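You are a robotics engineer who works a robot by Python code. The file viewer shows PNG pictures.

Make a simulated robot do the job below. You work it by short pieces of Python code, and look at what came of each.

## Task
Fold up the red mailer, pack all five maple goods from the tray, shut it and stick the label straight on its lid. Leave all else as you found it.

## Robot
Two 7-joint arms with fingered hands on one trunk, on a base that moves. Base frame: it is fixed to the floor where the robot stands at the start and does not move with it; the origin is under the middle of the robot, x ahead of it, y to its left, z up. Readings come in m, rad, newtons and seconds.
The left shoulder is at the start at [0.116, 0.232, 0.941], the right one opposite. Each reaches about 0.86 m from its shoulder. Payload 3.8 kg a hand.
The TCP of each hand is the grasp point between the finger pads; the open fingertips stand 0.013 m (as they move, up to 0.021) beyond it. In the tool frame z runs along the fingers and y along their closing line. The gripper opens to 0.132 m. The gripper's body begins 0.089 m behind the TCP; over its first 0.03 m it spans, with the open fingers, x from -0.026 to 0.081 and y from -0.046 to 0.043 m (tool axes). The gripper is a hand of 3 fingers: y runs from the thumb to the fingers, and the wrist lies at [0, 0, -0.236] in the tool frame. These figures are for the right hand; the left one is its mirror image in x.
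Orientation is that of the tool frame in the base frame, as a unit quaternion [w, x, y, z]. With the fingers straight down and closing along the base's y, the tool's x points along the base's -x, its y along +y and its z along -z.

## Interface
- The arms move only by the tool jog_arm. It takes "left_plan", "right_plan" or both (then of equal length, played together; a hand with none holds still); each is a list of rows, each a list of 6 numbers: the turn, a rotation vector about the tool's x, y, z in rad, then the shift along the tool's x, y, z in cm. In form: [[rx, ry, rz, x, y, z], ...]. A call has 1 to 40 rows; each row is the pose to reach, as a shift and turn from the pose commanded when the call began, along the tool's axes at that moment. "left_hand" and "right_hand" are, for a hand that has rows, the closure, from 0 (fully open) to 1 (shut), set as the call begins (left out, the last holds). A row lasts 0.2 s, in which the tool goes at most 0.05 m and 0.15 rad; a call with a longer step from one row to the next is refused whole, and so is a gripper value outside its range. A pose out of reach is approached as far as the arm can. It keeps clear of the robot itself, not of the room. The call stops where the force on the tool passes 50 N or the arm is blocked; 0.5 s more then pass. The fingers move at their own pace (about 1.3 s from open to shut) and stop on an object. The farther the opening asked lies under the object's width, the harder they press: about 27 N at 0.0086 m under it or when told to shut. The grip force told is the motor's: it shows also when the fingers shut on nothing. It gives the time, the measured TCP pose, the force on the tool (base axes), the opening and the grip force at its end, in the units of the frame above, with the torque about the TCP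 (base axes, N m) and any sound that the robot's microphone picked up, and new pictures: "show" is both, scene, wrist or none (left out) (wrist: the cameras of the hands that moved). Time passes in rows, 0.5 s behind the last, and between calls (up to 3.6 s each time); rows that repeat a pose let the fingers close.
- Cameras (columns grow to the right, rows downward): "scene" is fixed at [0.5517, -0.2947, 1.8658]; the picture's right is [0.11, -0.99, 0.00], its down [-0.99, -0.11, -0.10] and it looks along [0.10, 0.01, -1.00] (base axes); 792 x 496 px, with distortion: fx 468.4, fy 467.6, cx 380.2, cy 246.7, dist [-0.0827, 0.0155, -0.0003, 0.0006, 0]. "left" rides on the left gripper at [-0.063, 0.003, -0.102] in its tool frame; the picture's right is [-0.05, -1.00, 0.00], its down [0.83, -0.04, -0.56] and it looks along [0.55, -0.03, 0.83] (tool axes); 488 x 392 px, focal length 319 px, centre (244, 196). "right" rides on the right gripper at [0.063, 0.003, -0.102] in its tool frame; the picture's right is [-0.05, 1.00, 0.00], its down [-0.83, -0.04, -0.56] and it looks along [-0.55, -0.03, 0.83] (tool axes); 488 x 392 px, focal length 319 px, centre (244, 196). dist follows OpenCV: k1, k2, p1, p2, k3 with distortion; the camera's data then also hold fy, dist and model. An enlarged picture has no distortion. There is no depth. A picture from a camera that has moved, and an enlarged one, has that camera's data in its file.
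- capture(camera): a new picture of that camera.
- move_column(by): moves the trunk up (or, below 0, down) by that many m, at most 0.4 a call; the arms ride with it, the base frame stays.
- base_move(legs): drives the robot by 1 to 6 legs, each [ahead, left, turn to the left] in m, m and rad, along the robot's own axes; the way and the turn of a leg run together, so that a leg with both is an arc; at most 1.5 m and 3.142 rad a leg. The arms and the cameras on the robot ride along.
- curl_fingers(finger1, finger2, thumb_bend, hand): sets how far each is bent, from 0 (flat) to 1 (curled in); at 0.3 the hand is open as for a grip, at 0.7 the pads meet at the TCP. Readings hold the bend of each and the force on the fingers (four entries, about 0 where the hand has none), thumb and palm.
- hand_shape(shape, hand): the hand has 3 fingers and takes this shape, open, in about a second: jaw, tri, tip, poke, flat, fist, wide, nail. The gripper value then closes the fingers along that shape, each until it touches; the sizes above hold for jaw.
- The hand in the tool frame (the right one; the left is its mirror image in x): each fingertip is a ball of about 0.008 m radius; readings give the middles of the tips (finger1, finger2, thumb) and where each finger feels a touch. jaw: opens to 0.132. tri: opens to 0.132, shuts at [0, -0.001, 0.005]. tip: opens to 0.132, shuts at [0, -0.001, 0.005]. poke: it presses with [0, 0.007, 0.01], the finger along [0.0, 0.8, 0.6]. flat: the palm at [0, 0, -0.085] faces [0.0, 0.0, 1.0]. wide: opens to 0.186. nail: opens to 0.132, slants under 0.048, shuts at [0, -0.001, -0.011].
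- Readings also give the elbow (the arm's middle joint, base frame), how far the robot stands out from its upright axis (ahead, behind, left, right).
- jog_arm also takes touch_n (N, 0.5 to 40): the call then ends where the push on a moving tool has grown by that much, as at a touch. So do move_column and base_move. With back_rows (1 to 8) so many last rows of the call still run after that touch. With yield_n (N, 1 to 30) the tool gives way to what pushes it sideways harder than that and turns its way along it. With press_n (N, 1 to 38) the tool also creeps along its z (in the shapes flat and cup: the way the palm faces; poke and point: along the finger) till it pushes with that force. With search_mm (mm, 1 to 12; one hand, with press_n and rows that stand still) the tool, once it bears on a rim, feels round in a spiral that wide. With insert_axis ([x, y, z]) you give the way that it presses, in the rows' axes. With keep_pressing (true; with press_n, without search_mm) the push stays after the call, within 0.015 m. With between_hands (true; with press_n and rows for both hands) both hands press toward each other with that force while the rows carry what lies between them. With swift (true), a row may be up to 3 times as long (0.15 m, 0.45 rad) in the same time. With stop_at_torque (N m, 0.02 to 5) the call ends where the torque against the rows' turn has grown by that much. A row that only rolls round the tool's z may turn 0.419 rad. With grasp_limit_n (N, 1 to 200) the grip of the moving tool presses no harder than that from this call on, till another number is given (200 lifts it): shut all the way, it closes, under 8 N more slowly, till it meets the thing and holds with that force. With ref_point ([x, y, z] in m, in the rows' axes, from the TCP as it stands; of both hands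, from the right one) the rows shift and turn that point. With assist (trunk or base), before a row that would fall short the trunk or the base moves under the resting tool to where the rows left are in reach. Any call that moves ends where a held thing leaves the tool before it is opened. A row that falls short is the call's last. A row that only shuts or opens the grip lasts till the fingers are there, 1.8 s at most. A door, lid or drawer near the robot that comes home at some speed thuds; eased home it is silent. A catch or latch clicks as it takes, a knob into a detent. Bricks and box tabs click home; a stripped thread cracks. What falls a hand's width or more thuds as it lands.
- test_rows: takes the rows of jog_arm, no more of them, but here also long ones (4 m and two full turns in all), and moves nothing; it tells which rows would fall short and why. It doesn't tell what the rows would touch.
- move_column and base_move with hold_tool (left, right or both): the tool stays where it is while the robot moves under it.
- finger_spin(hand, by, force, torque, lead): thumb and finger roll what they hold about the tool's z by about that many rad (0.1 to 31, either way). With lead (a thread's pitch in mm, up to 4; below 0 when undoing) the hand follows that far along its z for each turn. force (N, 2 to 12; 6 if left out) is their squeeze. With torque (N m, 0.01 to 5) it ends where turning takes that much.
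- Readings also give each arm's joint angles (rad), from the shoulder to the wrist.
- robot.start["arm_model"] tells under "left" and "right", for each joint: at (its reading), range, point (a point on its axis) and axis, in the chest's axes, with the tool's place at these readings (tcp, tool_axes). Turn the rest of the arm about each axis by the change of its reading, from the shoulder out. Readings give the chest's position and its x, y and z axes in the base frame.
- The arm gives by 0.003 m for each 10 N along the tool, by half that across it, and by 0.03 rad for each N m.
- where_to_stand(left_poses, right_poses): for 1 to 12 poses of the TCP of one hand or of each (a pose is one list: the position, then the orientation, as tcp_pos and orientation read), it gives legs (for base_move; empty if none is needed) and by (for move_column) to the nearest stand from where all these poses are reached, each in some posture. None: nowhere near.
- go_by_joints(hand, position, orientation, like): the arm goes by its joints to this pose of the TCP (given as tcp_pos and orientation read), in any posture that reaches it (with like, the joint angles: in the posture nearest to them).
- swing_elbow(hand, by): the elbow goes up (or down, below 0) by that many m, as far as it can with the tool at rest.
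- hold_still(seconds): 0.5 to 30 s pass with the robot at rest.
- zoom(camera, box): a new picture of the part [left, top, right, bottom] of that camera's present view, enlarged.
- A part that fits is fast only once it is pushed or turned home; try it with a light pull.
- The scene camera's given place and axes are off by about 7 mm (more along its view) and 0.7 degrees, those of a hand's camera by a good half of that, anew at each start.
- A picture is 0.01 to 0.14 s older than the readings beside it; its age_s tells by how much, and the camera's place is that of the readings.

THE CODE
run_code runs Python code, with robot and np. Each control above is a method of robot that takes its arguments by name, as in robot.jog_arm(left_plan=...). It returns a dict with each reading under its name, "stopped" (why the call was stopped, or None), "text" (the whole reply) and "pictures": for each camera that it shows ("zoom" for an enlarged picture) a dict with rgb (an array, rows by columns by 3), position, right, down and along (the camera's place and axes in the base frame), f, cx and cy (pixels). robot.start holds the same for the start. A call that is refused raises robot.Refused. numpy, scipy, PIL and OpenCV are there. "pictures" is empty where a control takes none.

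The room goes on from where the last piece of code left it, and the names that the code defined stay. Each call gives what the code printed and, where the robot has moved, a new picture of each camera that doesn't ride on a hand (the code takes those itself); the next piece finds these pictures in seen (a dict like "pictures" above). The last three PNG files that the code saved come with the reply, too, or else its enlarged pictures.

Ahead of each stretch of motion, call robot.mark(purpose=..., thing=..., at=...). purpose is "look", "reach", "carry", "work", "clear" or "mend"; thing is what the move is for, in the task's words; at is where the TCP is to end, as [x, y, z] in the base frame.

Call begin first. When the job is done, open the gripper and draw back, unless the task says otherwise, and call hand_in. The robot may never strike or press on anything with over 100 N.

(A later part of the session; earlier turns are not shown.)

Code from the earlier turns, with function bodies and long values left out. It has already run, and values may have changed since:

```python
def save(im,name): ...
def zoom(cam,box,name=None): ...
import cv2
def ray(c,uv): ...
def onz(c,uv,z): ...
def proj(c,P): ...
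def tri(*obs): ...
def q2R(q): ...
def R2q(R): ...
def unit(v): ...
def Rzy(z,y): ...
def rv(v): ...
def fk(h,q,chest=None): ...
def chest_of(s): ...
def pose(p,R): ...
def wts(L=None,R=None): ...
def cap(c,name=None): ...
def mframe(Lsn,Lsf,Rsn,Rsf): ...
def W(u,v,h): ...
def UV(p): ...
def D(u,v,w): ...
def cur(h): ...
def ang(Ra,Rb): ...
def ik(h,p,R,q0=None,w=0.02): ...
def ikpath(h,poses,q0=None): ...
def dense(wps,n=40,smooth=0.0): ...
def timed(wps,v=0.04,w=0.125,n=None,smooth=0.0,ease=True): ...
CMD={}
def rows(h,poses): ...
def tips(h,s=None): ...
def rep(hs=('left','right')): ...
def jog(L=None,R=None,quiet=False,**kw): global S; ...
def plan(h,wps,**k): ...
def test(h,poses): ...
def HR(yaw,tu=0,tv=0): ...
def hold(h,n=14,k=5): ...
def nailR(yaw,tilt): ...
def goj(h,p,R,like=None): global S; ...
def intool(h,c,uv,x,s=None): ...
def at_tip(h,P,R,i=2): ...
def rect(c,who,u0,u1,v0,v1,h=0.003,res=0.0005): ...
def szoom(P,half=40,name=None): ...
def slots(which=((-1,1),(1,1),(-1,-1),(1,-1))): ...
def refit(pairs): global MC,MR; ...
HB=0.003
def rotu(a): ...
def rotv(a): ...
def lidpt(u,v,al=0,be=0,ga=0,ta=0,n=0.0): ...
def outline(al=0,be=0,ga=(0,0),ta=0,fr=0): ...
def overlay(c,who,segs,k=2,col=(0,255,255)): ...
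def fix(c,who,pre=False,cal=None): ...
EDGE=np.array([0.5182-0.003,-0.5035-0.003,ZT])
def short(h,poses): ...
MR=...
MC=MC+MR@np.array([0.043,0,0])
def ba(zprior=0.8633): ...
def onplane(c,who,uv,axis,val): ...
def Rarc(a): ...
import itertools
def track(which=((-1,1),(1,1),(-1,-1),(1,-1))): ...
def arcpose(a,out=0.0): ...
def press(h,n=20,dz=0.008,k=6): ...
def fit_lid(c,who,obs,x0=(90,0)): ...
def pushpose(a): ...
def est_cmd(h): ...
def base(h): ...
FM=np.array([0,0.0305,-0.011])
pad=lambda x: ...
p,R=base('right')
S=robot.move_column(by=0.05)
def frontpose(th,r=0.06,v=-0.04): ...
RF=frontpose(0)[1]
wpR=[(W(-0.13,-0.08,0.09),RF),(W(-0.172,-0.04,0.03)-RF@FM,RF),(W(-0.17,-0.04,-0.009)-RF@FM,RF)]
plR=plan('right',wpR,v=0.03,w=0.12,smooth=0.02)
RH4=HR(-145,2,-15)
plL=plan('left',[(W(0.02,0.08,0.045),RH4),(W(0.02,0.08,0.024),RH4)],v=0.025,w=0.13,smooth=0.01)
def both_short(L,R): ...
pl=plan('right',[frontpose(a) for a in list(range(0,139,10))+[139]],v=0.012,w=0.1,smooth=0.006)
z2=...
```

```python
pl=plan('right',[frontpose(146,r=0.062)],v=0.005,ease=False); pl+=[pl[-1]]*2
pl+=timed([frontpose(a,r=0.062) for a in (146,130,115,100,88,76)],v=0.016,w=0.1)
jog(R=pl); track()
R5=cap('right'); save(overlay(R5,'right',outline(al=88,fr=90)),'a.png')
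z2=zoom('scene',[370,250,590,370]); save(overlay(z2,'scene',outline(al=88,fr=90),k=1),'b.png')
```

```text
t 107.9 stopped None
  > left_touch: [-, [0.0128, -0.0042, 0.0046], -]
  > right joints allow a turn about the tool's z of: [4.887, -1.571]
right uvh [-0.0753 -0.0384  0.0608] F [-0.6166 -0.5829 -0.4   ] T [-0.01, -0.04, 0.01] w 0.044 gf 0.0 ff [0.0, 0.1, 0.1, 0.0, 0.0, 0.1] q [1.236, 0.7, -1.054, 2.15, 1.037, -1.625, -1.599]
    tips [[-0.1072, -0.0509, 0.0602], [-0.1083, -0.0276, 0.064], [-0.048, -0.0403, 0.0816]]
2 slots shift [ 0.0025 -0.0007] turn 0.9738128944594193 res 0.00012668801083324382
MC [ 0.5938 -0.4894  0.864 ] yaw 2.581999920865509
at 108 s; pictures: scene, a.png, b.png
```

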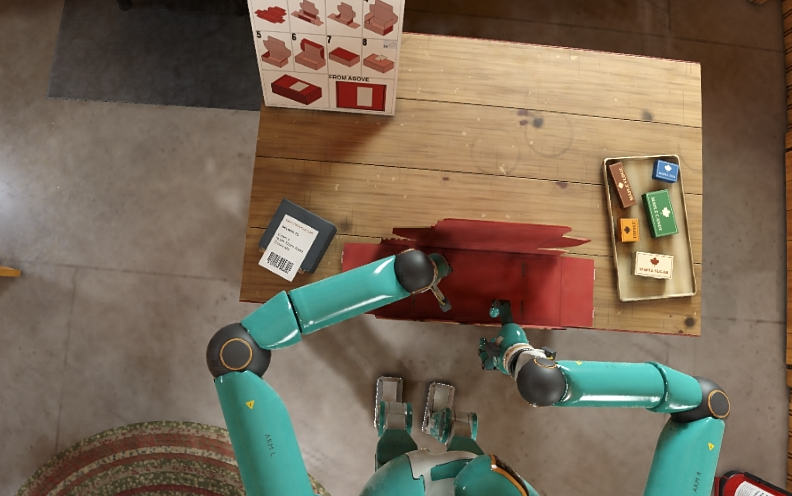

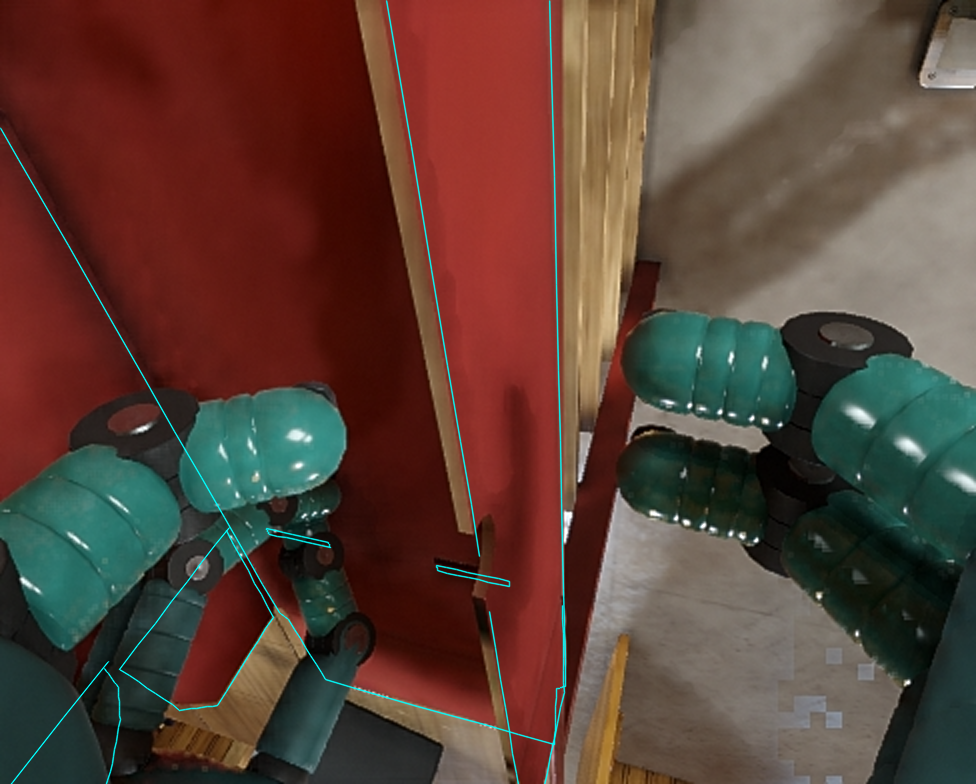

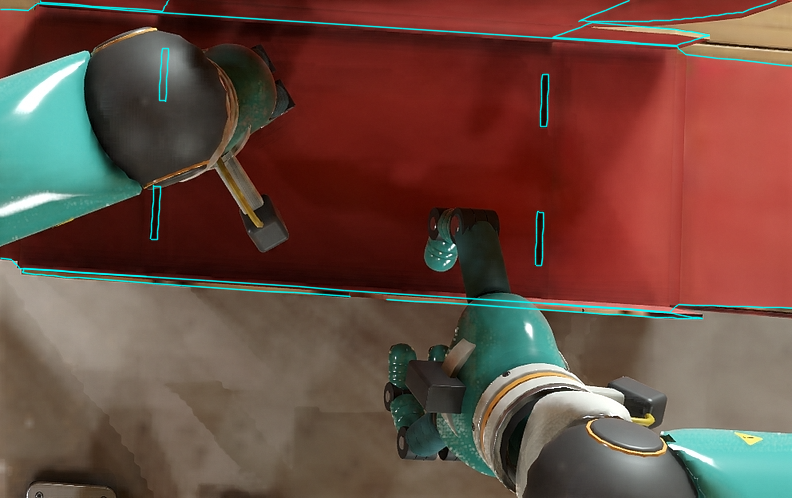

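```python
TH=np.array([0,-0.0325,-0.0118])
Rp=HR(90,12,8); tp=lambda u,v,h,R_=None:(W(u,v,h)-(Rp if R_ is None else R_)@TH,Rp if R_ is None else R_)
plR=plan('right',[tp(-0.06,-0.017,0.045),tp(-0.068,-0.015,0.04)],v=0.015); k=len(plR)
plR+=timed([plR[-1],tp(-0.093,-0.015,0.04)],v=0.006,ease=False)
p,R=base('left'); pu=p+[0,0,0.016]
plL=timed([(p,R),(pu,R)],v=0.01,n=k)+timed([(pu,R),(pu+D(-0.02,0,0),R)],v=0.006,n=len(plR)-k,ease=False)
robot.mark(purpose='work',thing='red mailer (draw it 2 cm over the table edge)',at=list(map(float,plR[-1][0])))
if not both_short(plL,plR):
    jog(L=plL,R=plR); MC=MC+D(-0.016,0,0); track()
    zE=zoom('scene',[330,250,610,360]); save(overlay(zE,'scene',outline(al=88,fr=90),k=1),'b.png')
```

```text
t 111.0 stopped None
  > left joints allow a turn about the tool's z of: [0.0, -5.934]
  > right joints allow a turn about the tool's z of: [4.712, -3.665]
left uvh [-0.0011  0.0784  0.0185] F [ 0.2772 -0.513   0.7   ] T [0.0, -0.01, 0.0] w 0.0001 gf 27.1 ff [0.0, 0.1, 0.1, 0.0, 0.0, 0.0] q [1.454, 0.913, -1.403, 1.752, -1.583, 1.1, -2.937]
    tips [[-0.0111, 0.0724, 0.0161], [0.0083, 0.0861, 0.0148], [-0.0018, 0.0791, 0.0175]]
right uvh [-0.124  -0.0141  0.0227] F [ 0.3951 -0.1179  0.2   ] T [-0.05, 0.02, -0.01] w 0.044 gf 0.2 ff [0.1, 0.0, 0.0, 0.1, 0.3, 0.0] q [1.18, 0.613, -1.112, 2.169, 1.018, -1.648, -1.536]
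    tips [[-0.1557, -0.0268, 0.0251], [-0.1566, -0.0035, 0.0289], [-0.0948, -0.0158, 0.0409]]
2 slots shift [-0.0043 -0.0011] turn -0.5978553482071414 res 2.122465276102603e-05
MC [ 0.5736 -0.4915  0.864 ] yaw 1.9841445726583675
at 111 s; pictures: scene, b.png
```

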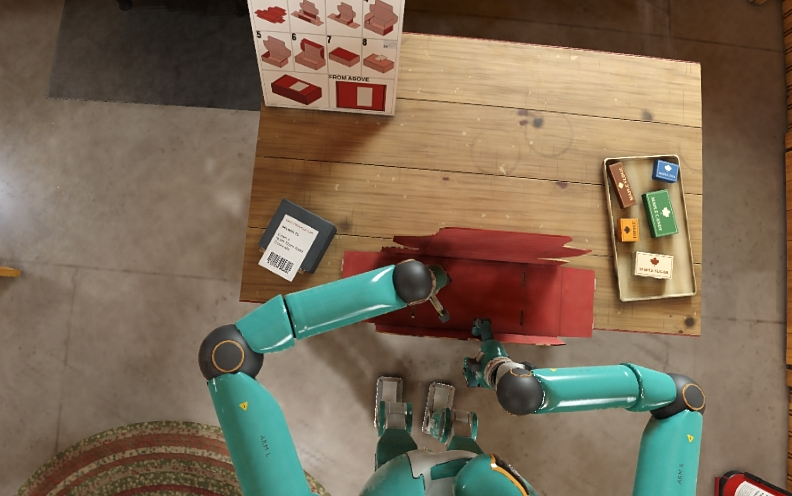

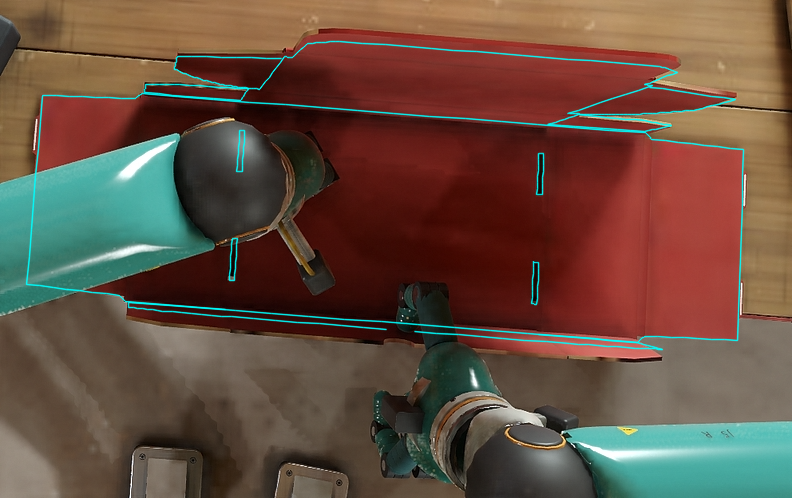

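```python
from matplotlib.path import Path as MPath
def grid(poly,res=0.004):
    poly=np.array(poly); lo=poly.min(0); hi=poly.max(0); g=np.array(np.meshgrid(np.arange(lo[0],hi[0]+res,res),np.arange(lo[1],hi[1]+res,res))).reshape(2,-1).T
    g=g[MPath(poly).contains_points(g)]; e=[np.linspace(a,b_,max(2,int(np.linalg.norm(b_-a)/0.002))) for a,b_ in zip(poly,np.roll(poly,-1,0))]
    return np.vstack([g]+e)
POLY={'front':[(-0.0807,-0.1205),(-0.1515,-0.1205),(-0.1515,0.1205),(-0.0807,0.1205)],'back':[(0.0807,-0.12),(0.1523,-0.12),(0.1523,0.12),(0.0807,0.12)],
'lid':[(0.1531,-0.112),(0.3074,-0.112),(0.3074,0.112),(0.1531,0.112)],'tuck':[(0.3076,-0.107),(0.36,-0.105),(0.3745,-0.089),(0.3745,0.089),(0.36,0.105),(0.3076,0.107)],
'fe':[(-0.083,0.121),(-0.1505,0.121),(-0.147,0.17),(-0.1347,0.1945),(-0.085,0.1945)],'be':[(0.083,0.121),(0.151,0.121),(0.147,0.17),(0.1347,0.1945),(0.085,0.1945)],
'dust':[(0.1558,0.1125),(0.157,0.126),(0.1644,0.1393),(0.179,0.1538),(0.1998,0.1666),(0.2218,0.176),(0.2778,0.176),(0.300,0.1125)],
'outer':[(-0.0805,0.1225),(-0.0805,0.1967),(0.0805,0.1967),(0.0805,0.1225)],'inner':[(-0.076,0.2025),(-0.0733,0.2737),(0.0733,0.2737),(0.076,0.2025)]}
GR={k:grid(v) for k,v in POLY.items()}
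ST=dict(al=88,be=0,ta=0,fr=90,gaL=0,gaR=0,feL=0,feR=0,beL=0,beR=0,oL=0,oR=0,iL=0,iR=0)
def xf(name,pts_,s,st,n=-0.0015):
    """flat (u,|v|) points of a panel on side s -> uvh; n along the inner normal from the inner face"""
    P=np.c_[np.atleast_2d(pts_).astype(float),np.full(len(np.atleast_2d(pts_)),HB+n)]; sd='L' if s>0 else 'R'; r=np.radians
    def turn(P,c,Rm): c=np.array(c); return (P-c)@Rm.T+c
    if name=='fe': P=turn(P,[0,0.12,HB],rotu(r(st['fe'+sd])))
    if name=='be': P=turn(P,[0,0.12,HB],rotu(r(st['be'+sd])))
    if name=='dust': P=turn(P,[0,0.112,HB],rotu(r(st['ga'+sd])))
    if name=='inner':
        P=turn(P,[0,0.2025,HB],rotu(r(st['i'+sd]/2))); P=turn(P,[0,0.1967,HB],rotu(r(st['i'+sd]/2)))
    if name in('inner','outer'): P=turn(P,[0,0.1228,HB],rotu(r(st['o'+sd])))
    if name=='tuck': P=turn(P,[0.3075,0,HB],rotv(-r(st['ta'])))
    if name in('tuck','dust','lid'): P=turn(P,[0.153,0,HB],rotv(-r(st['be'])))
    if name in('tuck','dust','lid','back','be'): P=turn(P,[0.0807,0,HB],rotv(-r(st['al'])))
    if name in('front','fe'): P=turn(P,[-0.0807,0,HB],rotv(r(st['fr'])))
    return P*[1,s,1]
def panels(st,src=None):
    out={}
    for k,g in (src or GR).items():
        if k in('front','back','lid','tuck'): out[k]=xf(k,g,1,st,-0.0015 if src is None else 0)
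        else:
            for s,sd in((1,'L'),(-1,'R')): out[k+sd]=xf(k,g,s,st,-0.0015 if src is None else 0)
    return out
def outl(**kw):
    st=dict(ST,**kw); sg=[np.vstack([p,p[:1]]) for p in panels(st,POLY).values()]
    for su in (1,-1):
        for s in (1,-1): sg.append([np.array([su*0.042+a,s*0.1166+b_,HB]) for a,b_ in [(-.016,-.002),(.016,-.002),(.016,.002),(-.016,.002),(-.016,-.002)]])
    return sg
def chain(shape,w):
    t=w/2+0.0085
    if shape=='nail': return [(t,-0.011),(t+0.021,-0.021),(0.04+t*0.8,-0.046),(0.029,-0.095)]
    f=(t-0.0085)/0.066
    return [(t-0.002*(1-f),0.004),(t+0.012*(1-f)-0.002*f,-0.017),(0.04+0.026*f,-0.046),(0.029,-0.095)]
def caps(h,shape,w):
    c=chain(shape,w); m=1 if h=='right' else -1; out=[]
    for nm,x,sy in (('f1',0.012*m,1),('f2',-0.012*m,1),('th',0,-1)):
        P=[np.array([x,sy*y,z]) for y,z in c]
        for i,rr in enumerate((0.0088,0.0105,0.012)): out.append((nm+'dmp'[i],P[i],P[i+1],rr))
    A=lambda *a:np.array(a,float)
    out+=[('palm',A(0,-0.02,-0.113),A(0,0.02,-0.113),0.029),('hand',A(0,0,-0.13),A(0,0,-0.2),0.04),('wrist',A(0,0,-0.236),A(0,0,-0.2361),0.05),
          ('cam',A(0.068*m,0.003,-0.108),A(0.07*m,0.003,-0.12),0.016),('camarm',A(0.03*m,0,-0.125),A(0.065*m,0,-0.118),0.008),('conn',A(-0.045*m,0,-0.13),A(-0.045*m,0,-0.165),0.016)]
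    return out
def segd(P,a,b):
    d=b-a; t=np.clip((P-a)@d/(d@d),0,1); return np.linalg.norm(P-a-np.outer(t,d),axis=1)
def clear(h,pose_,shape,w,lim=0.008,extra=None,**kw):
    p,R=pose_; p=UV(p); R=MR.T@R; PN=panels(dict(ST,**kw)); out={}
    if extra: PN.update(extra)
    for nm,a,b_,rr in caps(h,shape,w):
        a=p+R@a; b_=p+R@b_
        for k,P in PN.items():
            d=segd(P,a,b_).min()-rr-0.0015
            if d<lim and (k not in out or d<out[k][0]): out[k]=(round(float(d),4),nm)
        q=a if a[2]<b_[2] else b_
        if q[0]>-0.058-rr*0.7 and q[2]-rr<lim-0.003: out['floor_'+nm]=round(float(q[2]-rr),4)
    return out
def handpts(h,pose_,shape,w):
    p,R=pose_; p=UV(p); R=MR.T@R; out=[]
    dirs=np.array([v for v in itertools.product((-1,0,1),repeat=3) if any(v)],float); dirs/=np.linalg.norm(dirs,axis=1)[:,None]
    for nm,a,b_,rr in caps(h,shape,w):
        for t in np.linspace(0,1,4): out.append(p+R@(a+(b_-a)*t)+dirs*rr)
    return np.vstack(out)
LP={'Lhand':handpts('left',cur('left'),'jaw',0)}
def earpose(h,su,ph,yaw,tu,tv,r=0.052,hh=0.038,off=0.0125):
    """thumb on the outer face of an ear; su +1 back, -1 front; given for the right side, mirrored for the left"""
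    t=np.radians(ph); d=np.array([-su*np.sin(t),-np.cos(t)]); n=np.array([su*np.cos(t),-np.sin(t)])
    c=np.array([su*0.0807+(0.0015 if su>0 else 0),-0.12])+r*d+off*n
    if h=='left': c=c*[1,-1]; Rr=HR(180-yaw,tu,-tv); return (W(c[0],c[1],hh)-Rr@TH,Rr)
    Rr=HR(yaw,tu,tv); return (W(c[0],c[1],hh)-Rr@TH,Rr)
def bepose(h,ph,**k): 
    f=np.clip(ph/120,0,1); return earpose(h,1,ph,70-80*f,6+6*f,32-12*f,**k)
def fepose(h,ph,**k):
    f=np.clip(ph/120,0,1); return earpose(h,-1,ph,-62+62*f,8-4*f,16,**k)
for ph in (-8,0,30,60,90,120,143): print('B',ph,clear('right',bepose('right',ph),'nail',0.044,extra=LP,beR=max(ph,0)))
for ph in (-8,0,30,60,90,120,143): print('F',ph,clear('right',fepose('right',ph),'nail',0.044,extra=LP,beR=95,feR=max(ph,0)))
```

```text
Traceback (most recent call last):
  File "code75", line 2, in <module>
    from matplotlib.path import Path as MPath
ModuleNotFoundError: No module named 'matplotlib'
at 111 s; pictures: none, as the robot has not moved
```

```python
def grid(poly,res=0.004):
    poly=np.array(poly); lo=poly.min(0); hi=poly.max(0); g=np.array(np.meshgrid(np.arange(lo[0],hi[0]+res,res),np.arange(lo[1],hi[1]+res,res))).reshape(2,-1).T
    pc=(poly*1000).astype(np.float32); g=g[[cv2.pointPolygonTest(pc,(float(a*1000),float(b_*1000)),False)>0 for a,b_ in g]]
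    e=[np.linspace(a,b_,max(2,int(np.linalg.norm(b_-a)/0.002))) for a,b_ in zip(poly,np.roll(poly,-1,0))]
    return np.vstack([g]+e)
POLY={'front':[(-0.0807,-0.1205),(-0.1515,-0.1205),(-0.1515,0.1205),(-0.0807,0.1205)],'back':[(0.0807,-0.12),(0.1523,-0.12),(0.1523,0.12),(0.0807,0.12)],
'lid':[(0.1531,-0.112),(0.3074,-0.112),(0.3074,0.112),(0.1531,0.112)],'tuck':[(0.3076,-0.107),(0.36,-0.105),(0.3745,-0.089),(0.3745,0.089),(0.36,0.105),(0.3076,0.107)],
'fe':[(-0.083,0.121),(-0.1505,0.121),(-0.147,0.17),(-0.1347,0.1945),(-0.085,0.1945)],'be':[(0.083,0.121),(0.151,0.121),(0.147,0.17),(0.1347,0.1945),(0.085,0.1945)],
'dust':[(0.1558,0.1125),(0.157,0.126),(0.1644,0.1393),(0.179,0.1538),(0.1998,0.1666),(0.2218,0.176),(0.2778,0.176),(0.300,0.1125)],
'outer':[(-0.0805,0.1225),(-0.0805,0.1967),(0.0805,0.1967),(0.0805,0.1225)],'inner':[(-0.076,0.2025),(-0.0733,0.2737),(0.0733,0.2737),(0.076,0.2025)]}
GR={k:grid(v) for k,v in POLY.items()}
ST=dict(al=88,be=0,ta=0,fr=90,gaL=0,gaR=0,feL=0,feR=0,beL=0,beR=0,oL=0,oR=0,iL=0,iR=0)
def xf(name,pts_,s,st,n=-0.0015):
    P=np.c_[np.atleast_2d(pts_).astype(float),np.full(len(np.atleast_2d(pts_)),HB+n)]; sd='L' if s>0 else 'R'; r=np.radians
    def turn(P,c,Rm): c=np.array(c); return (P-c)@Rm.T+c
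    if name=='fe': P=turn(P,[0,0.12,HB],rotu(r(st['fe'+sd])))
    if name=='be': P=turn(P,[0,0.12,HB],rotu(r(st['be'+sd])))
    if name=='dust': P=turn(P,[0,0.112,HB],rotu(r(st['ga'+sd])))
    if name=='inner':
        P=turn(P,[0,0.2025,HB],rotu(r(st['i'+sd]/2))); P=turn(P,[0,0.1967,HB],rotu(r(st['i'+sd]/2)))
    if name in('inner','outer'): P=turn(P,[0,0.1228,HB],rotu(r(st['o'+sd])))
    if name=='tuck': P=turn(P,[0.3075,0,HB],rotv(-r(st['ta'])))
    if name in('tuck','dust','lid'): P=turn(P,[0.153,0,HB],rotv(-r(st['be'])))
    if name in('tuck','dust','lid','back','be'): P=turn(P,[0.0807,0,HB],rotv(-r(st['al'])))
    if name in('front','fe'): P=turn(P,[-0.0807,0,HB],rotv(r(st['fr'])))
    return P*[1,s,1]
def panels(st,src=None):
    out={}
    for k,g in (src or GR).items():
        if k in('front','back','lid','tuck'): out[k]=xf(k,g,1,st,-0.0015 if src is None else 0)
        else:
            for s,sd in((1,'L'),(-1,'R')): out[k+sd]=xf(k,g,s,st,-0.0015 if src is None else 0)
    return out
def outl(**kw):
    st=dict(ST,**kw); sg=[np.vstack([p,p[:1]]) for p in panels(st,POLY).values()]
    for su in (1,-1):
        for s in (1,-1): sg.append([np.array([su*0.042+a,s*0.1166+b_,HB]) for a,b_ in [(-.016,-.002),(.016,-.002),(.016,.002),(-.016,.002),(-.016,-.002)]])
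    return sg
def chain(shape,w):
    t=w/2+0.0085
    if shape=='nail': return [(t,-0.011),(t+0.021,-0.021),(0.04+t*0.8,-0.046),(0.029,-0.095)]
    f=(t-0.0085)/0.066
    return [(t-0.002*(1-f),0.004),(t+0.012*(1-f)-0.002*f,-0.017),(0.04+0.026*f,-0.046),(0.029,-0.095)]
def caps(h,shape,w):
    c=chain(shape,w); m=1 if h=='right' else -1; out=[]
    for nm,x,sy in (('f1',0.012*m,1),('f2',-0.012*m,1),('th',0,-1)):
        P=[np.array([x,sy*y,z]) for y,z in c]
        for i,rr in enumerate((0.0088,0.0105,0.012)): out.append((nm+'dmp'[i],P[i],P[i+1],rr))
    A=lambda *a:np.array(a,float)
    out+=[('palm',A(0,-0.02,-0.113),A(0,0.02,-0.113),0.029),('hand',A(0,0,-0.13),A(0,0,-0.2),0.04),('wrist',A(0,0,-0.236),A(0,0,-0.2361),0.05),
          ('cam',A(0.068*m,0.003,-0.108),A(0.07*m,0.003,-0.12),0.016),('camarm',A(0.03*m,0,-0.125),A(0.065*m,0,-0.118),0.008),('conn',A(-0.045*m,0,-0.13),A(-0.045*m,0,-0.165),0.016)]
    return out
def segd(P,a,b):
    d=b-a; t=np.clip((P-a)@d/(d@d),0,1); return np.linalg.norm(P-a-np.outer(t,d),axis=1)
def clear(h,pose_,shape,w,lim=0.008,extra=None,**kw):
    p,R=pose_; p=UV(p); R=MR.T@R; PN=panels(dict(ST,**kw)); out={}
    if extra: PN.update(extra)
    for nm,a,b_,rr in caps(h,shape,w):
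        a=p+R@a; b_=p+R@b_
        for k,P in PN.items():
            d=segd(P,a,b_).min()-rr-0.0015
            if d<lim and (k not in out or d<out[k][0]): out[k]=(round(float(d),4),nm)
        q=a if a[2]<b_[2] else b_
        if q[0]>UV(EDGE)[0]-rr*0.7 and q[2]-rr<lim-0.003: out['floor_'+nm]=round(float(q[2]-rr),4)
    return out
def handpts(h,pose_,shape,w):
    p,R=pose_; p=UV(p); R=MR.T@R; out=[]
    dirs=np.array([v for v in itertools.product((-1,0,1),repeat=3) if any(v)],float); dirs/=np.linalg.norm(dirs,axis=1)[:,None]
    for nm,a,b_,rr in caps(h,shape,w):
        for t in np.linspace(0,1,4): out.append(p+R@(a+(b_-a)*t)+dirs*rr)
    return np.vstack(out)
LP={'Lhand':handpts('left',cur('left'),'jaw',0)}
def earpose(h,su,ph,yaw,tu,tv,r=0.052,hh=0.038,off=0.0125):
    t=np.radians(ph); d=np.array([-su*np.sin(t),-np.cos(t)]); n=np.array([su*np.cos(t),-np.sin(t)])
    c=np.array([su*0.0807+(0.0015 if su>0 else 0),-0.12])+r*d+off*n
    if h=='left': c=c*[1,-1]; Rr=HR(180-yaw,tu,-tv); return (W(c[0],c[1],hh)-Rr@TH,Rr)
    Rr=HR(yaw,tu,tv); return (W(c[0],c[1],hh)-Rr@TH,Rr)
def bepose(h,ph,**k): 
    f=np.clip(ph/120,0,1); return earpose(h,1,ph,70-80*f,6+6*f,32-12*f,**k)
def fepose(h,ph,**k):
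    f=np.clip(ph/120,0,1); return earpose(h,-1,ph,-62+62*f,8-4*f,16,**k)
for ph in (-8,0,30,60,90,120,143): print('B',ph,clear('right',bepose('right',ph),'nail',0.044,extra=LP,beR=max(ph,0)))
for ph in (-8,0,30,60,90,120,143): print('F',ph,clear('right',fepose('right',ph),'nail',0.044,extra=LP,beR=95,feR=max(ph,0)))
im,us,vs=rect(zE,'scene',-0.1,-0.02,-0.32,-0.27,h=0.0,res=0.0005)
print([(round(us[i],4),im[i,60].tolist()) for i in range(60,100,2)], UV(EDGE))
```

```text
B -8 {'beR': (0.0063, 'thd'), 'dustR': (-0.0008, 'conn')}
B 0 {'beR': (-0.0006, 'thd'), 'dustR': (0.0062, 'conn')}
B 30 {'beR': (-0.0009, 'thd')}
B 60 {'beR': (-0.0011, 'thd')}
B 90 {'beR': (-0.0013, 'thd')}
B 120 {'beR': (-0.0014, 'thd')}
B 143 {'beR': (-0.0011, 'thd'), 'lid': (0.0045, 'conn'), 'dustR': (0.0058, 'conn')}
F -8 {'feR': (0.006, 'thd')}
F 0 {'feR': (-0.0009, 'thd')}
F 30 {'beR': (0.0049, 'f2m'), 'feR': (-0.0012, 'thd')}
F 60 {'beR': (-0.0014, 'f2d'), 'feR': (-0.0013, 'thd')}
F 90 {'feR': (-0.0013, 'thd')}
F 120 {'feR': (-0.0011, 'thd')}
F 143 {'feR': (-0.0005, 'thd')}
[(np.float64(-0.05), [154, 124, 81]), (np.float64(-0.051), [152, 121, 81]), (np.float64(-0.052), [174, 144, 109]), (np.float64(-0.053), [96, 61, 40]), (np.float64(-0.054), [129, 72, 62]), (np.float64(-0.055), [132, 60, 51]), (np.float64(-0.056), [141, 87, 76]), (np.float64(-0.057), [134, 110, 97]), (np.float64(-0.058), [126, 114, 101]), (np.float64(-0.059), [127, 116, 104]), (np.float64(-0.06), [127, 117, 104]), (np.float64(-0.061), [128, 118, 105]), (np.float64(-0.062), [128, 118, 105]), (np.float64(-0.063), [127, 117, 104]), (np.float64(-0.064), [128, 118, 105]), (np.float64(-0.065), [126, 116, 102]), (np.float64(-0.066), [127, 117, 104]), (np.float64(-0.067), [127, 117, 104]), (np.float64(-0.068), [126, 115, 103]), (np.float64(-0.069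), [127, 117, 104])] [-0.0589 -0.013   0.    ]
at 111 s; pictures: none, as the robot has not moved
```

```python
EDGE=W(-0.057,0,0)
def bepose(h,ph,**k): 
    f=np.clip(ph/120,0,1); return earpose(h,1,ph,70-80*f,8+7*f,40-20*f,**dict(dict(r=0.055),**k))
def fepose(h,ph,**k):
    f=np.clip(ph/120,0,1); return earpose(h,-1,ph,-62+62*f,14-8*f,22,**dict(dict(r=0.054,hh=0.041),**k))
def back(pz,d): return (pz[0]-pz[1][:,2]*d,pz[1])
def scan(h,pl,shape,w,lim=0.004,**kw):
    for i,pz in enumerate(pl):
        c=clear(h,pz,shape,w,lim=lim,**kw)
        if c: print(' row',i,c)
robot.mark(purpose='work',thing='red mailer (hold its base)',at=list(map(float,W(0.019,0.078,0.014))))
press('left',20,0.003,k=5)
p,R=base('right'); a0=bepose('right',-9)
wp=[(p+D(0.02,-0.005,0.02),R),(p+D(0.03,-0.03,0.085),R),(W(0.03,-0.2,0.115),HR(75,8,35)),back(a0,0.055),a0]
pl=plan('right',wp,v=0.035,smooth=0.02); scan('right',pl,'nail',0.044,extra=LP)
pl2=timed([bepose('right',a) for a in list(range(-9,147,8))+[147]],v=0.014,w=0.11)
print(len(pl),len(pl2)); print(short('right',pl+pl2))
```

```text
t 112.2 stopped None
  > left_mean force: [0.01, -1.55, 20.52]
  > left_touch: [-, [0.0119, -0.0054, 0.0043], -]
  > right_mean force: [0.99, -0.09, 0.63]
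  > right_touch: [-, -, [-0.0002, -0.0241, -0.0124]]
  > left joints allow a turn about the tool's z of: [0.0, -5.934]
left uvh [0.0195 0.0773 0.0136] F [-0.0415 -1.1993 20.6   ] T [0.23, -0.16, -0.01] w 0.0001 gf 27.1 ff [0.0, 30.7, 0.0, 0.0, 0.0, 0.0] q [1.445, 0.904, -1.407, 1.751, -1.606, 1.087, -2.934]
    tips [[0.0096, 0.0713, 0.0111], [0.0277, 0.087, 0.0114], [0.0195, 0.078, 0.0144]]
13 17
False
at 112 s; pictures: scene
```

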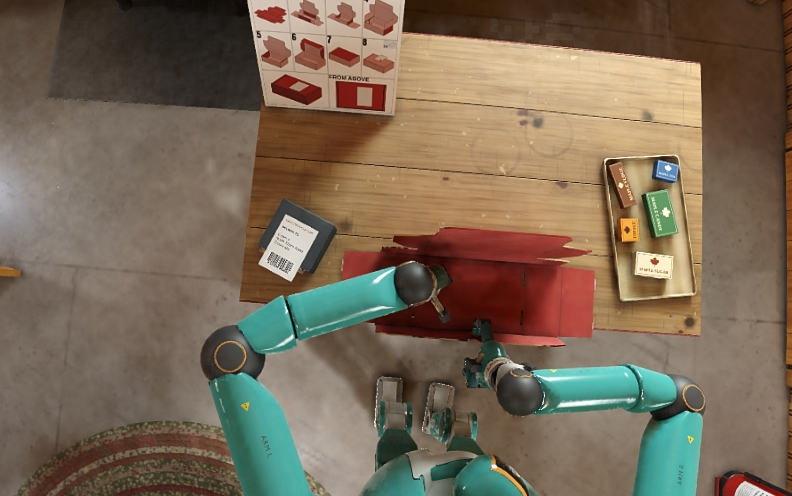

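```python
robot.mark(purpose='reach',thing='red mailer (back right ear)',at=list(map(float,pl[-1][0])))
jog(R=pl)
robot.mark(purpose='work',thing='red mailer (fold in the back right ear)',at=list(map(float,pl2[-1][0])))
if S['stopped'] is None and np.linalg.norm(S['right_ft_force'])<3:
    jog(R=pl2+[pl2[-1]]*2)
    track()
    R5=cap('right'); save(overlay(R5,'right',outl(beR=140)),'a.png')
    z2=zoom('scene',[430,220,610,360]); save(overlay(z2,'scene',outl(beR=140),k=1),'b.png')
```

```text
t 115.9 stopped None
  > left_touch: [-, [0.013, -0.0046, 0.0041], -]
  > right joints allow a turn about the tool's z of: [5.411, -0.524]
right uvh [ 0.0719 -0.157   0.0333] F [ 0.2756 -0.71    0.2   ] T [0.01, -0.03, -0.02] w 0.044 gf 0.0 ff [0.0, 0.0, 0.1, 0.0, 0.0, 0.0] q [0.913, 0.846, -0.618, 1.443, 1.649, -1.267, -2.339]
    tips [[0.0384, -0.1632, 0.0373], [0.045, -0.1469, 0.053], [0.1014, -0.1739, 0.0389]]
t 120.2 stopped None
  > left_mean force: [0.66, -0.33, 18.96]
  > left_touch: [-, [0.0122, -0.005, 0.005], -]
  > right_mean force: [-2.74, -4.92, 2.94]
  > right_touch: [-, -, [-0.0056, -0.0276, -0.0019]]
  > right joints allow a turn about the tool's z of: [4.189, -2.793]
right uvh [ 0.047  -0.0503  0.0405] F [-2.6682 -4.8105  3.5   ] T [-0.08, 0.0, -0.13] w 0.047 gf 0.0 ff [0.1, 0.0, 0.0, 0.1, 6.5, 0.1] q [1.066, 0.651, -0.792, 1.751, 1.089, -1.435, -0.349]
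    tips [[0.037, -0.0231, 0.0589], [0.0595, -0.028, 0.0642], [0.0398, -0.0836, 0.0383]]
no fit {}
at 120 s; pictures: scene, a.png, b.png
```

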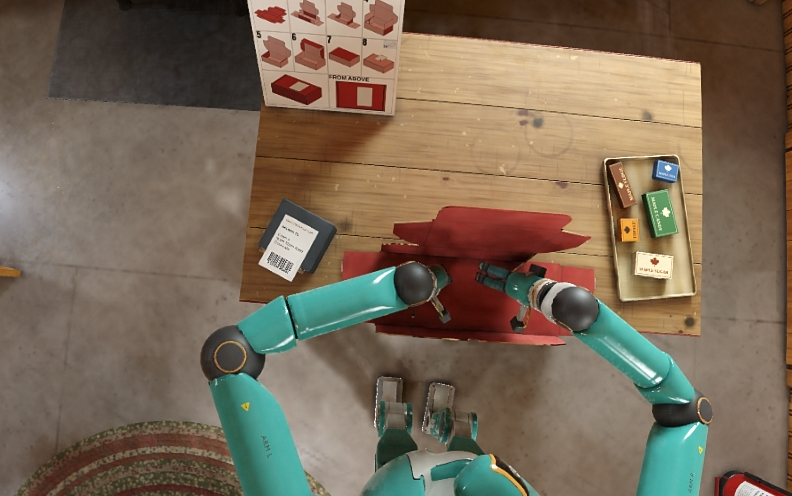

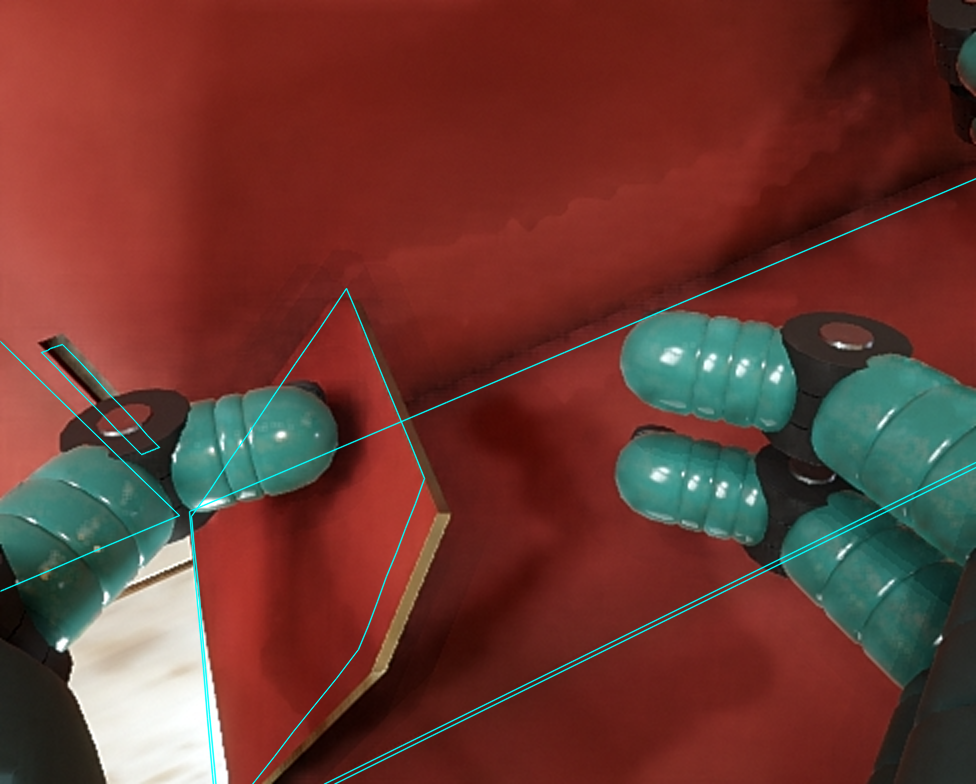

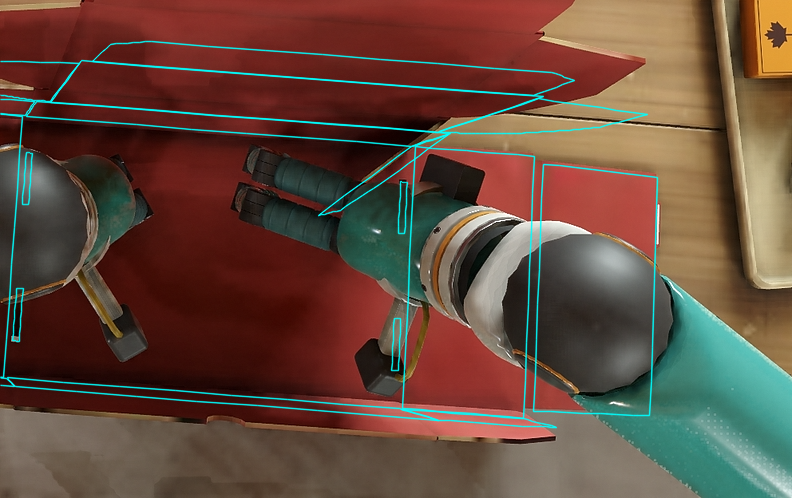

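```python
robot.mark(purpose='clear',thing='red mailer (back right ear)',at=list(map(float,bepose('right',72)[0])))
Rk=base('right')[1]
def keepR(pz,Rr): return (pz[0]+pz[1]@TH-Rr@TH,Rr)
pl=plan('right',[keepR(bepose('right',a),Rk) for a in (130,110,90,74)],v=0.018)
jog(R=pl); track()
R5=cap('right'); save(overlay(R5,'right',outl(beR=92,al=84)),'a.png')
z2=zoom('scene',[430,220,610,360]); save(overlay(z2,'scene',outl(beR=92,al=84,fr=84),k=1),'b.png')
```

```text
t 121.9 stopped None
  > left_touch: [-, [0.0121, -0.0043, 0.0048], -]
  > right joints allow a turn about the tool's z of: [3.84, -2.618]
right uvh [ 0.0388 -0.1126  0.0408] F [-0.6031 -0.0792  0.3   ] T [0.06, -0.01, 0.01] w 0.0437 gf 0.2 ff [0.0, 0.0, 0.0, 0.1, 0.0, 0.0] q [0.976, 0.805, -0.723, 1.827, 1.166, -1.407, -0.443]
    tips [[0.0286, -0.0856, 0.0594], [0.0512, -0.0903, 0.0647], [0.0308, -0.1457, 0.0403]]
no fit {(-1, -1): (np.float64(-0.03978251670378622), np.float64(-0.11656982182628063))}
at 122 s; pictures: scene, a.png, b.png
```

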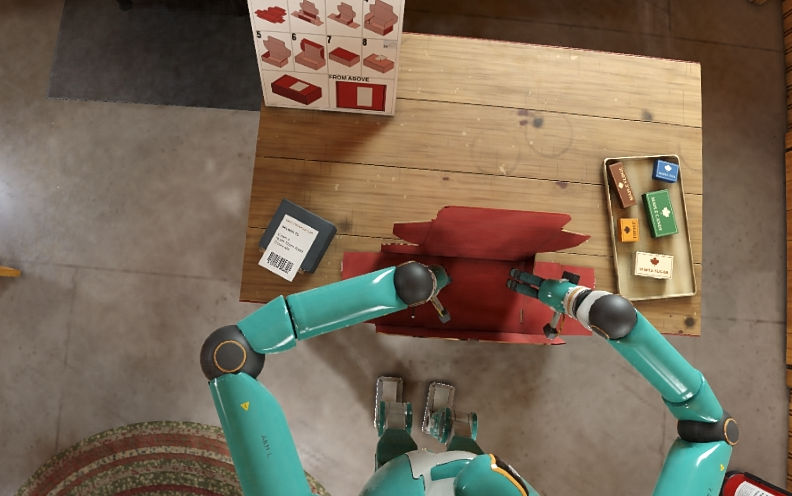

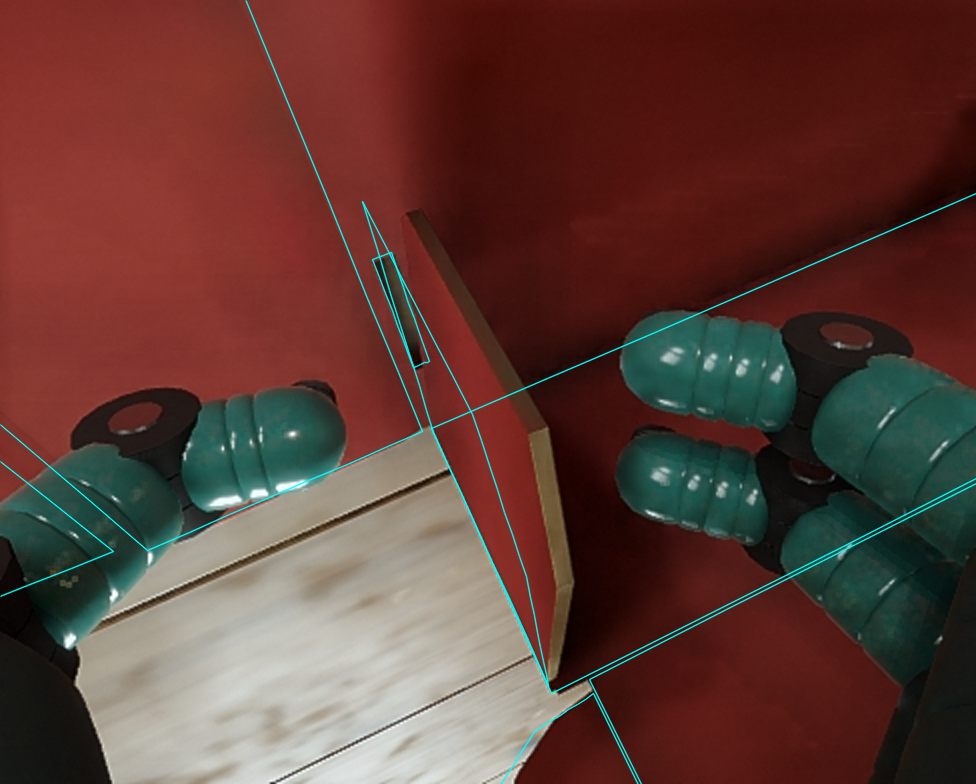

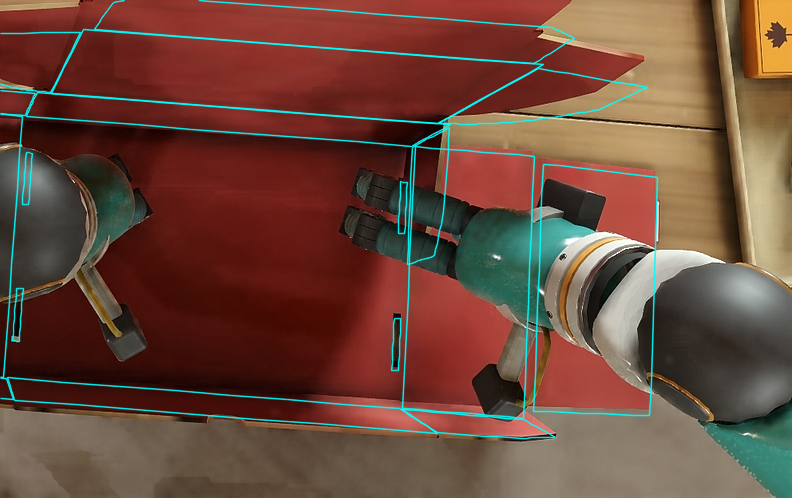

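```python
refit([((-0.042,-0.1166),(-0.0398,-0.1166)),((-0.042,0.1166),(-0.042,0.1166))])
ST.update(al=81,fr=82,beR=99)
def earpose(h,su,ph,yaw,tu,tv,r=0.052,hh=0.038,off=0.0125,du=0.0):
    t=np.radians(ph); d=np.array([-su*np.sin(t),-np.cos(t)]); n=np.array([su*np.cos(t),-np.sin(t)])
    c=np.array([su*0.0807+(0.0015 if su>0 else 0)+du,-0.12])+r*d+off*n
    if h=='left': c=c*[1,-1]; Rr=HR(180-yaw,tu,-tv); return (W(c[0],c[1],hh)-Rr@TH,Rr)
    Rr=HR(yaw,tu,tv); return (W(c[0],c[1],hh)-Rr@TH,Rr)
p,R=base('right'); a0=fepose('right',-15)
wp=[(p+D(-0.005,-0.015,0.06),R),(back(a0,0.065)[0]+D(0.03,0.01,0),HR(-45,14,22)),back(a0,0.05),a0]
pl=plan('right',wp,v=0.03,smooth=0.015); scan('right',pl,'nail',0.044,extra=LP)
pl2=timed([fepose('right',a) for a in list(range(-15,143,8))+[143]],v=0.015,w=0.11)
for ph in (0,30,60,90,120,140): print('F',ph,clear('right',fepose('right',ph),'nail',0.044,extra=LP,feR=ph,fr=90))
print(len(pl),len(pl2)); print(short('right',pl+pl2))
```

```text
shift [0.0011 0.0004] turn 0.5405101871306667 res 5.188332928021677e-06
MC [ 0.5747 -0.491   0.864 ] yaw 2.5246547597890343
F 0 {'feR': (-0.0012, 'thd')}
F 30 {'feR': (-0.0014, 'thd')}
F 60 {'beR': (0.0025, 'f2d'), 'feR': (-0.0014, 'thd')}
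F 90 {'feR': (-0.0012, 'thd')}
F 120 {'feR': (-0.001, 'thd')}
F 140 {'feR': (-0.0006, 'thd')}
12 14
False
at 122 s; pictures: scene
```

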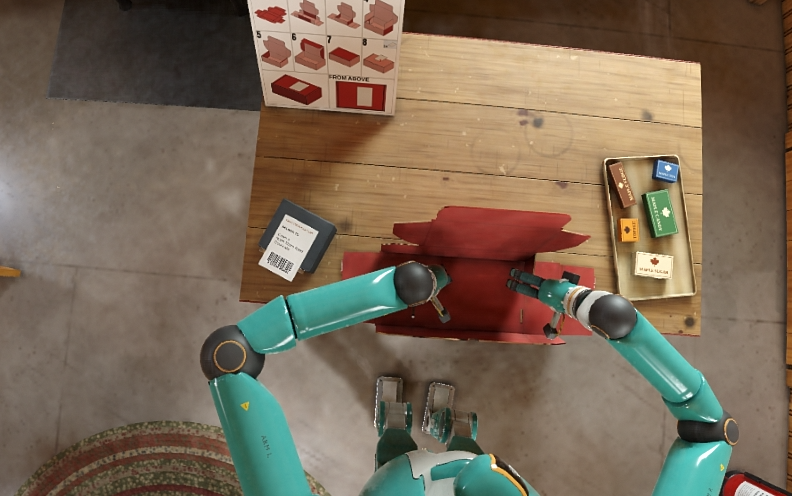

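```python
robot.mark(purpose='reach',thing='red mailer (front right ear)',at=list(map(float,pl[-1][0])))
jog(R=pl)
robot.mark(purpose='work',thing='red mailer (fold in the front right ear)',at=list(map(float,pl2[-1][0])))
if S['stopped'] is None and np.linalg.norm(S['right_ft_force'])<3:
    Rk=pl2[-1][1]
    pl3=timed([pl2[-1]]+[keepR(fepose('right',a),Rk) for a in (130,110,90,76)],v=0.018)
    jog(R=pl2+[pl2[-1]]*3+pl3)
    R5=cap('right'); save(overlay(R5,'right',outl(feR=95)),'a.png')
    z2=zoom('scene',[430,220,610,360]); save(overlay(z2,'scene',outl(feR=95),k=1),'b.png')
```

```text
t 124.8 stopped None
  > left_touch: [-, [0.0115, -0.0048, 0.004], -]
  > right joints allow a turn about the tool's z of: [2.793, -3.665]
right uvh [-0.0784 -0.1527  0.0435] F [-0.1778  0.5083 -0.4   ] T [0.02, -0.05, 0.04] w 0.0437 gf 0.0 ff [0.0, 0.0, 0.0, 0.0, 0.0, 0.1] q [0.667, 0.981, -0.524, 2.257, 1.192, -1.459, 0.559]
    tips [[-0.0612, -0.1342, 0.0667], [-0.0493, -0.1542, 0.0627], [-0.1083, -0.169, 0.0434]]
t 129.7 stopped None
  > left_touch: [-, [0.0127, -0.0049, 0.0051], -]
  > right joints allow a turn about the tool's z of: [3.665, -2.443]
right uvh [-0.0328 -0.11    0.0431] F [-0.2777  0.5127 -0.7   ] T [0.01, -0.03, 0.0] w 0.0441 gf 0.0 ff [0.0, 0.1, 0.0, 0.0, 0.0, 0.0] q [0.942, 0.881, -0.726, 1.97, 1.337, -1.45, -0.541]
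    tips [[-0.0463, -0.0855, 0.0629], [-0.0229, -0.0858, 0.0661], [-0.0345, -0.1441, 0.0429]]
at 130 s; pictures: scene, a.png, b.png
```

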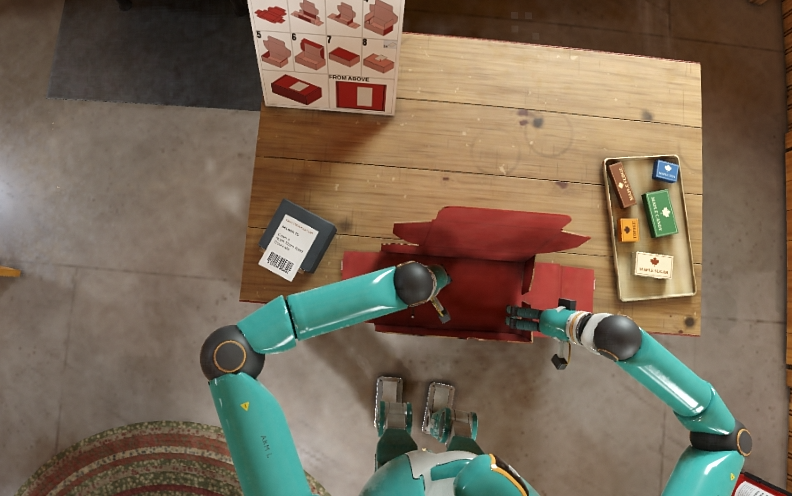

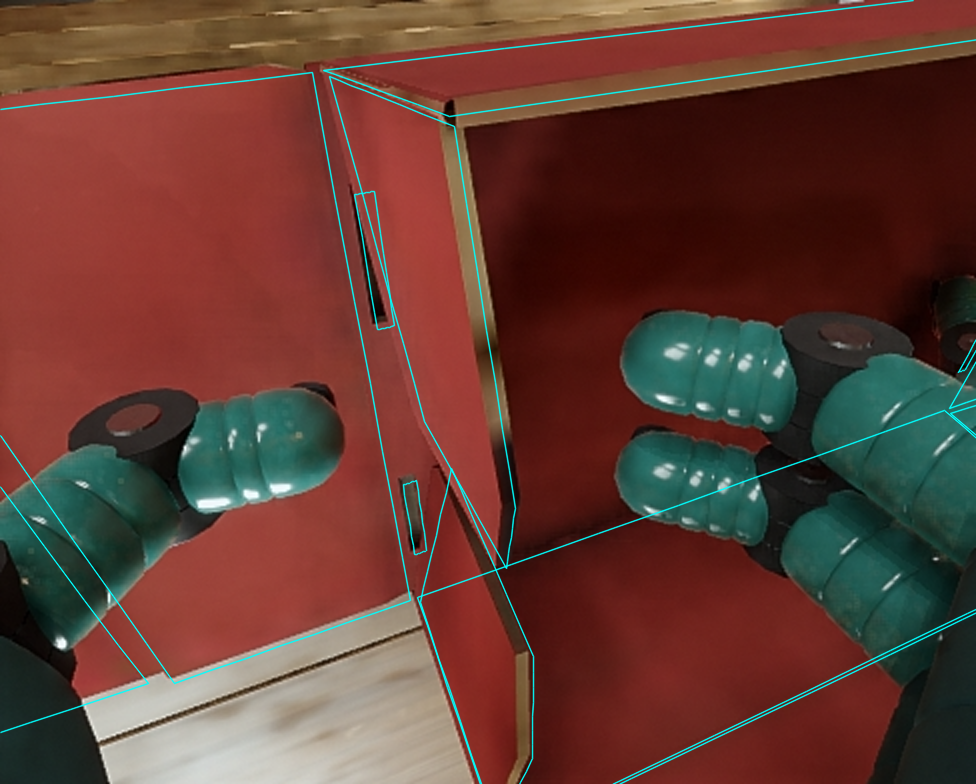

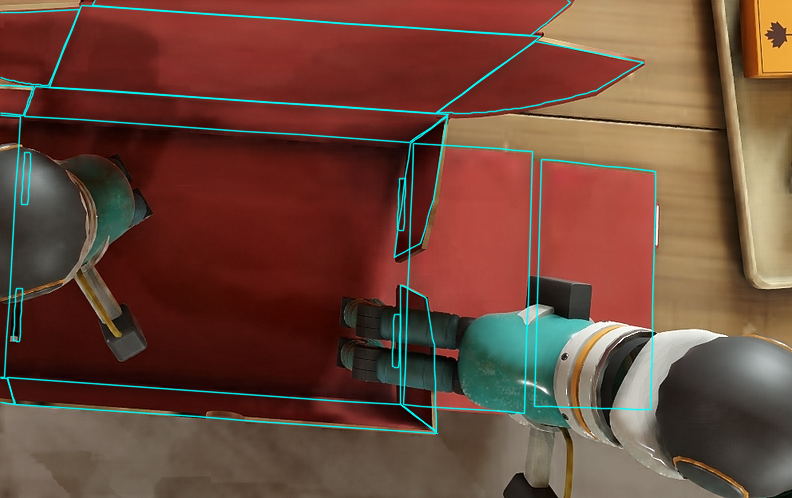

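```python
ST.update(fr=83,feR=94)
def mir(h,yaw,tu,tv): return HR(yaw,tu,tv) if h=='right' else HR(180-yaw,tu,-tv)
def sidept(h,u,r,o,i,off):
    s=-1 if h=='right' else 1
    return xf('inner',[(u,0.2025+r)],s,dict(ST,oL=o,oR=o,iL=i,iR=i),n=-0.003-off)[0]
def s1pose(h,t):
    """t: total turn of the inner wall from flat"""
    i=np.interp(t,[0,15,100],[0,7,10]) if t<=100 else t-90; o=t-i
    u=np.interp(t,[0,6,40],[-0.072,-0.071,-0.025]); off=np.interp(t,[0,90,150],[0.0088,0.009,0.0111])
    Rr=mir(h,np.interp(t,[0,60],[-15,0]),np.interp(t,[0,60],[8,6]),np.interp(t,[0,30,100,180],[30,30,15,6]))
    return (W(*sidept(h,u,0.055,o,i,off))-Rr@TH,Rr),o,i
LP={'Lhand':handpts('left',cur('left'),'jaw',0)}
for t in (0,3,6,12,30,60,90,110,130,150,170,185):
    pz,o,i=s1pose('right',t); print(t,round(o),round(i),UV(pz[0]+pz[1]@TH),clear('right',pz,'nail',0.044,lim=0.012,extra=LP,oR=o,iR=i))
print(UV(EDGE))
```

```text
0 0 0 [-0.072  -0.2575 -0.0088] {'outerR': (0.0116, 'f1d'), 'innerR': (-0.0003, 'thd')}
3 2 1 [-0.0715 -0.258  -0.0036] {'innerR': (-0.0003, 'thd')}
6 3 3 [-0.071  -0.2583  0.0016] {'innerR': (-0.0004, 'thd')}
12 6 6 [-0.0629 -0.2582  0.012 ] {'innerR': (-0.0005, 'thd')}
30 22 8 [-0.0385 -0.2499  0.051 ] {'innerR': (-0.001, 'thd')}
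60 51 9 [-0.025  -0.21    0.1072] {'innerR': (-0.0015, 'thd')}
90 80 10 [-0.025  -0.1477  0.1366] {'innerR': (-0.0018, 'thd')}
110 90 20 [-0.025  -0.1149  0.1386] {'innerR': (-0.0011, 'thd')}
130 90 40 [-0.025  -0.0957  0.1331] {'innerR': (-0.0002, 'thd')}
150 90 60 [-0.025  -0.0793  0.1216] {'innerR': (0.0009, 'thd')}
170 90 80 [-0.025  -0.0674  0.1048] {'innerR': (0.0015, 'thd')}
185 90 95 [-0.025  -0.0625  0.0901] {'Lhand': (0.0086, 'f1p'), 'innerR': (0.002, 'thd')}
[-0.0581  0.0002  0.    ]
at 130 s; pictures: none, as the robot has not moved
```

```python
def hookplan(h,pre):
    s=-1 if h=='right' else 1
    pz,_,_=s1pose(h,0); Rr=pz[1]; t=lambda u,v,z:(W(u,s*v,z)-Rr@TH,Rr)
    return plan(h,pre+[t(-0.078,0.30,0.05),t(-0.076,0.297,-0.0115),t(-0.0725,0.2575,-0.0115)],v=0.028,smooth=0.012)
p,R=base('right')
pl=hookplan('right',[(p+D(-0.005,-0.02,0.045),R)]); scan('right',pl,'nail',0.044,extra=LP)
pl2=timed([s1pose('right',t)[0] for t in range(0,183,6)],v=0.018,w=0.1)
print(len(pl),len(pl2))
robot.mark(purpose='reach',thing='red mailer (right side flap)',at=list(map(float,pl[-1][0])))
if not short('right',pl+pl2):
    jog(R=pl,touch_n=None) if False else jog(R=pl)
    R5=cap('right'); save(overlay(R5,'right',outl()),'a.png')
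    z2=zoom('scene',[540,290,660,370],'b.png')
```

```text
row 10 {'innerR': (0.0024, 'thd')}
 row 11 {'innerR': (0.0024, 'thd')}
12 19
t 132.4 stopped None
  > left_touch: [-, [0.012, -0.0046, 0.0051], -]
  > right joints allow a turn about the tool's z of: [3.665, -2.269]
right uvh [-0.0657 -0.2254 -0.0047] F [-0.144  -0.9946  0.5   ] T [-0.01, 0.0, 0.03] w 0.0441 gf 0.0 ff [0.0, 0.0, 0.0, 0.0, 0.0, 0.1] q [0.518, 1.134, -0.489, 1.974, 1.506, -1.218, -0.695]
    tips [[-0.0716, -0.2022, 0.0198], [-0.0488, -0.2083, 0.0206], [-0.0754, -0.2577, -0.0099]]
at 132 s; pictures: scene, a.png, b.png
```

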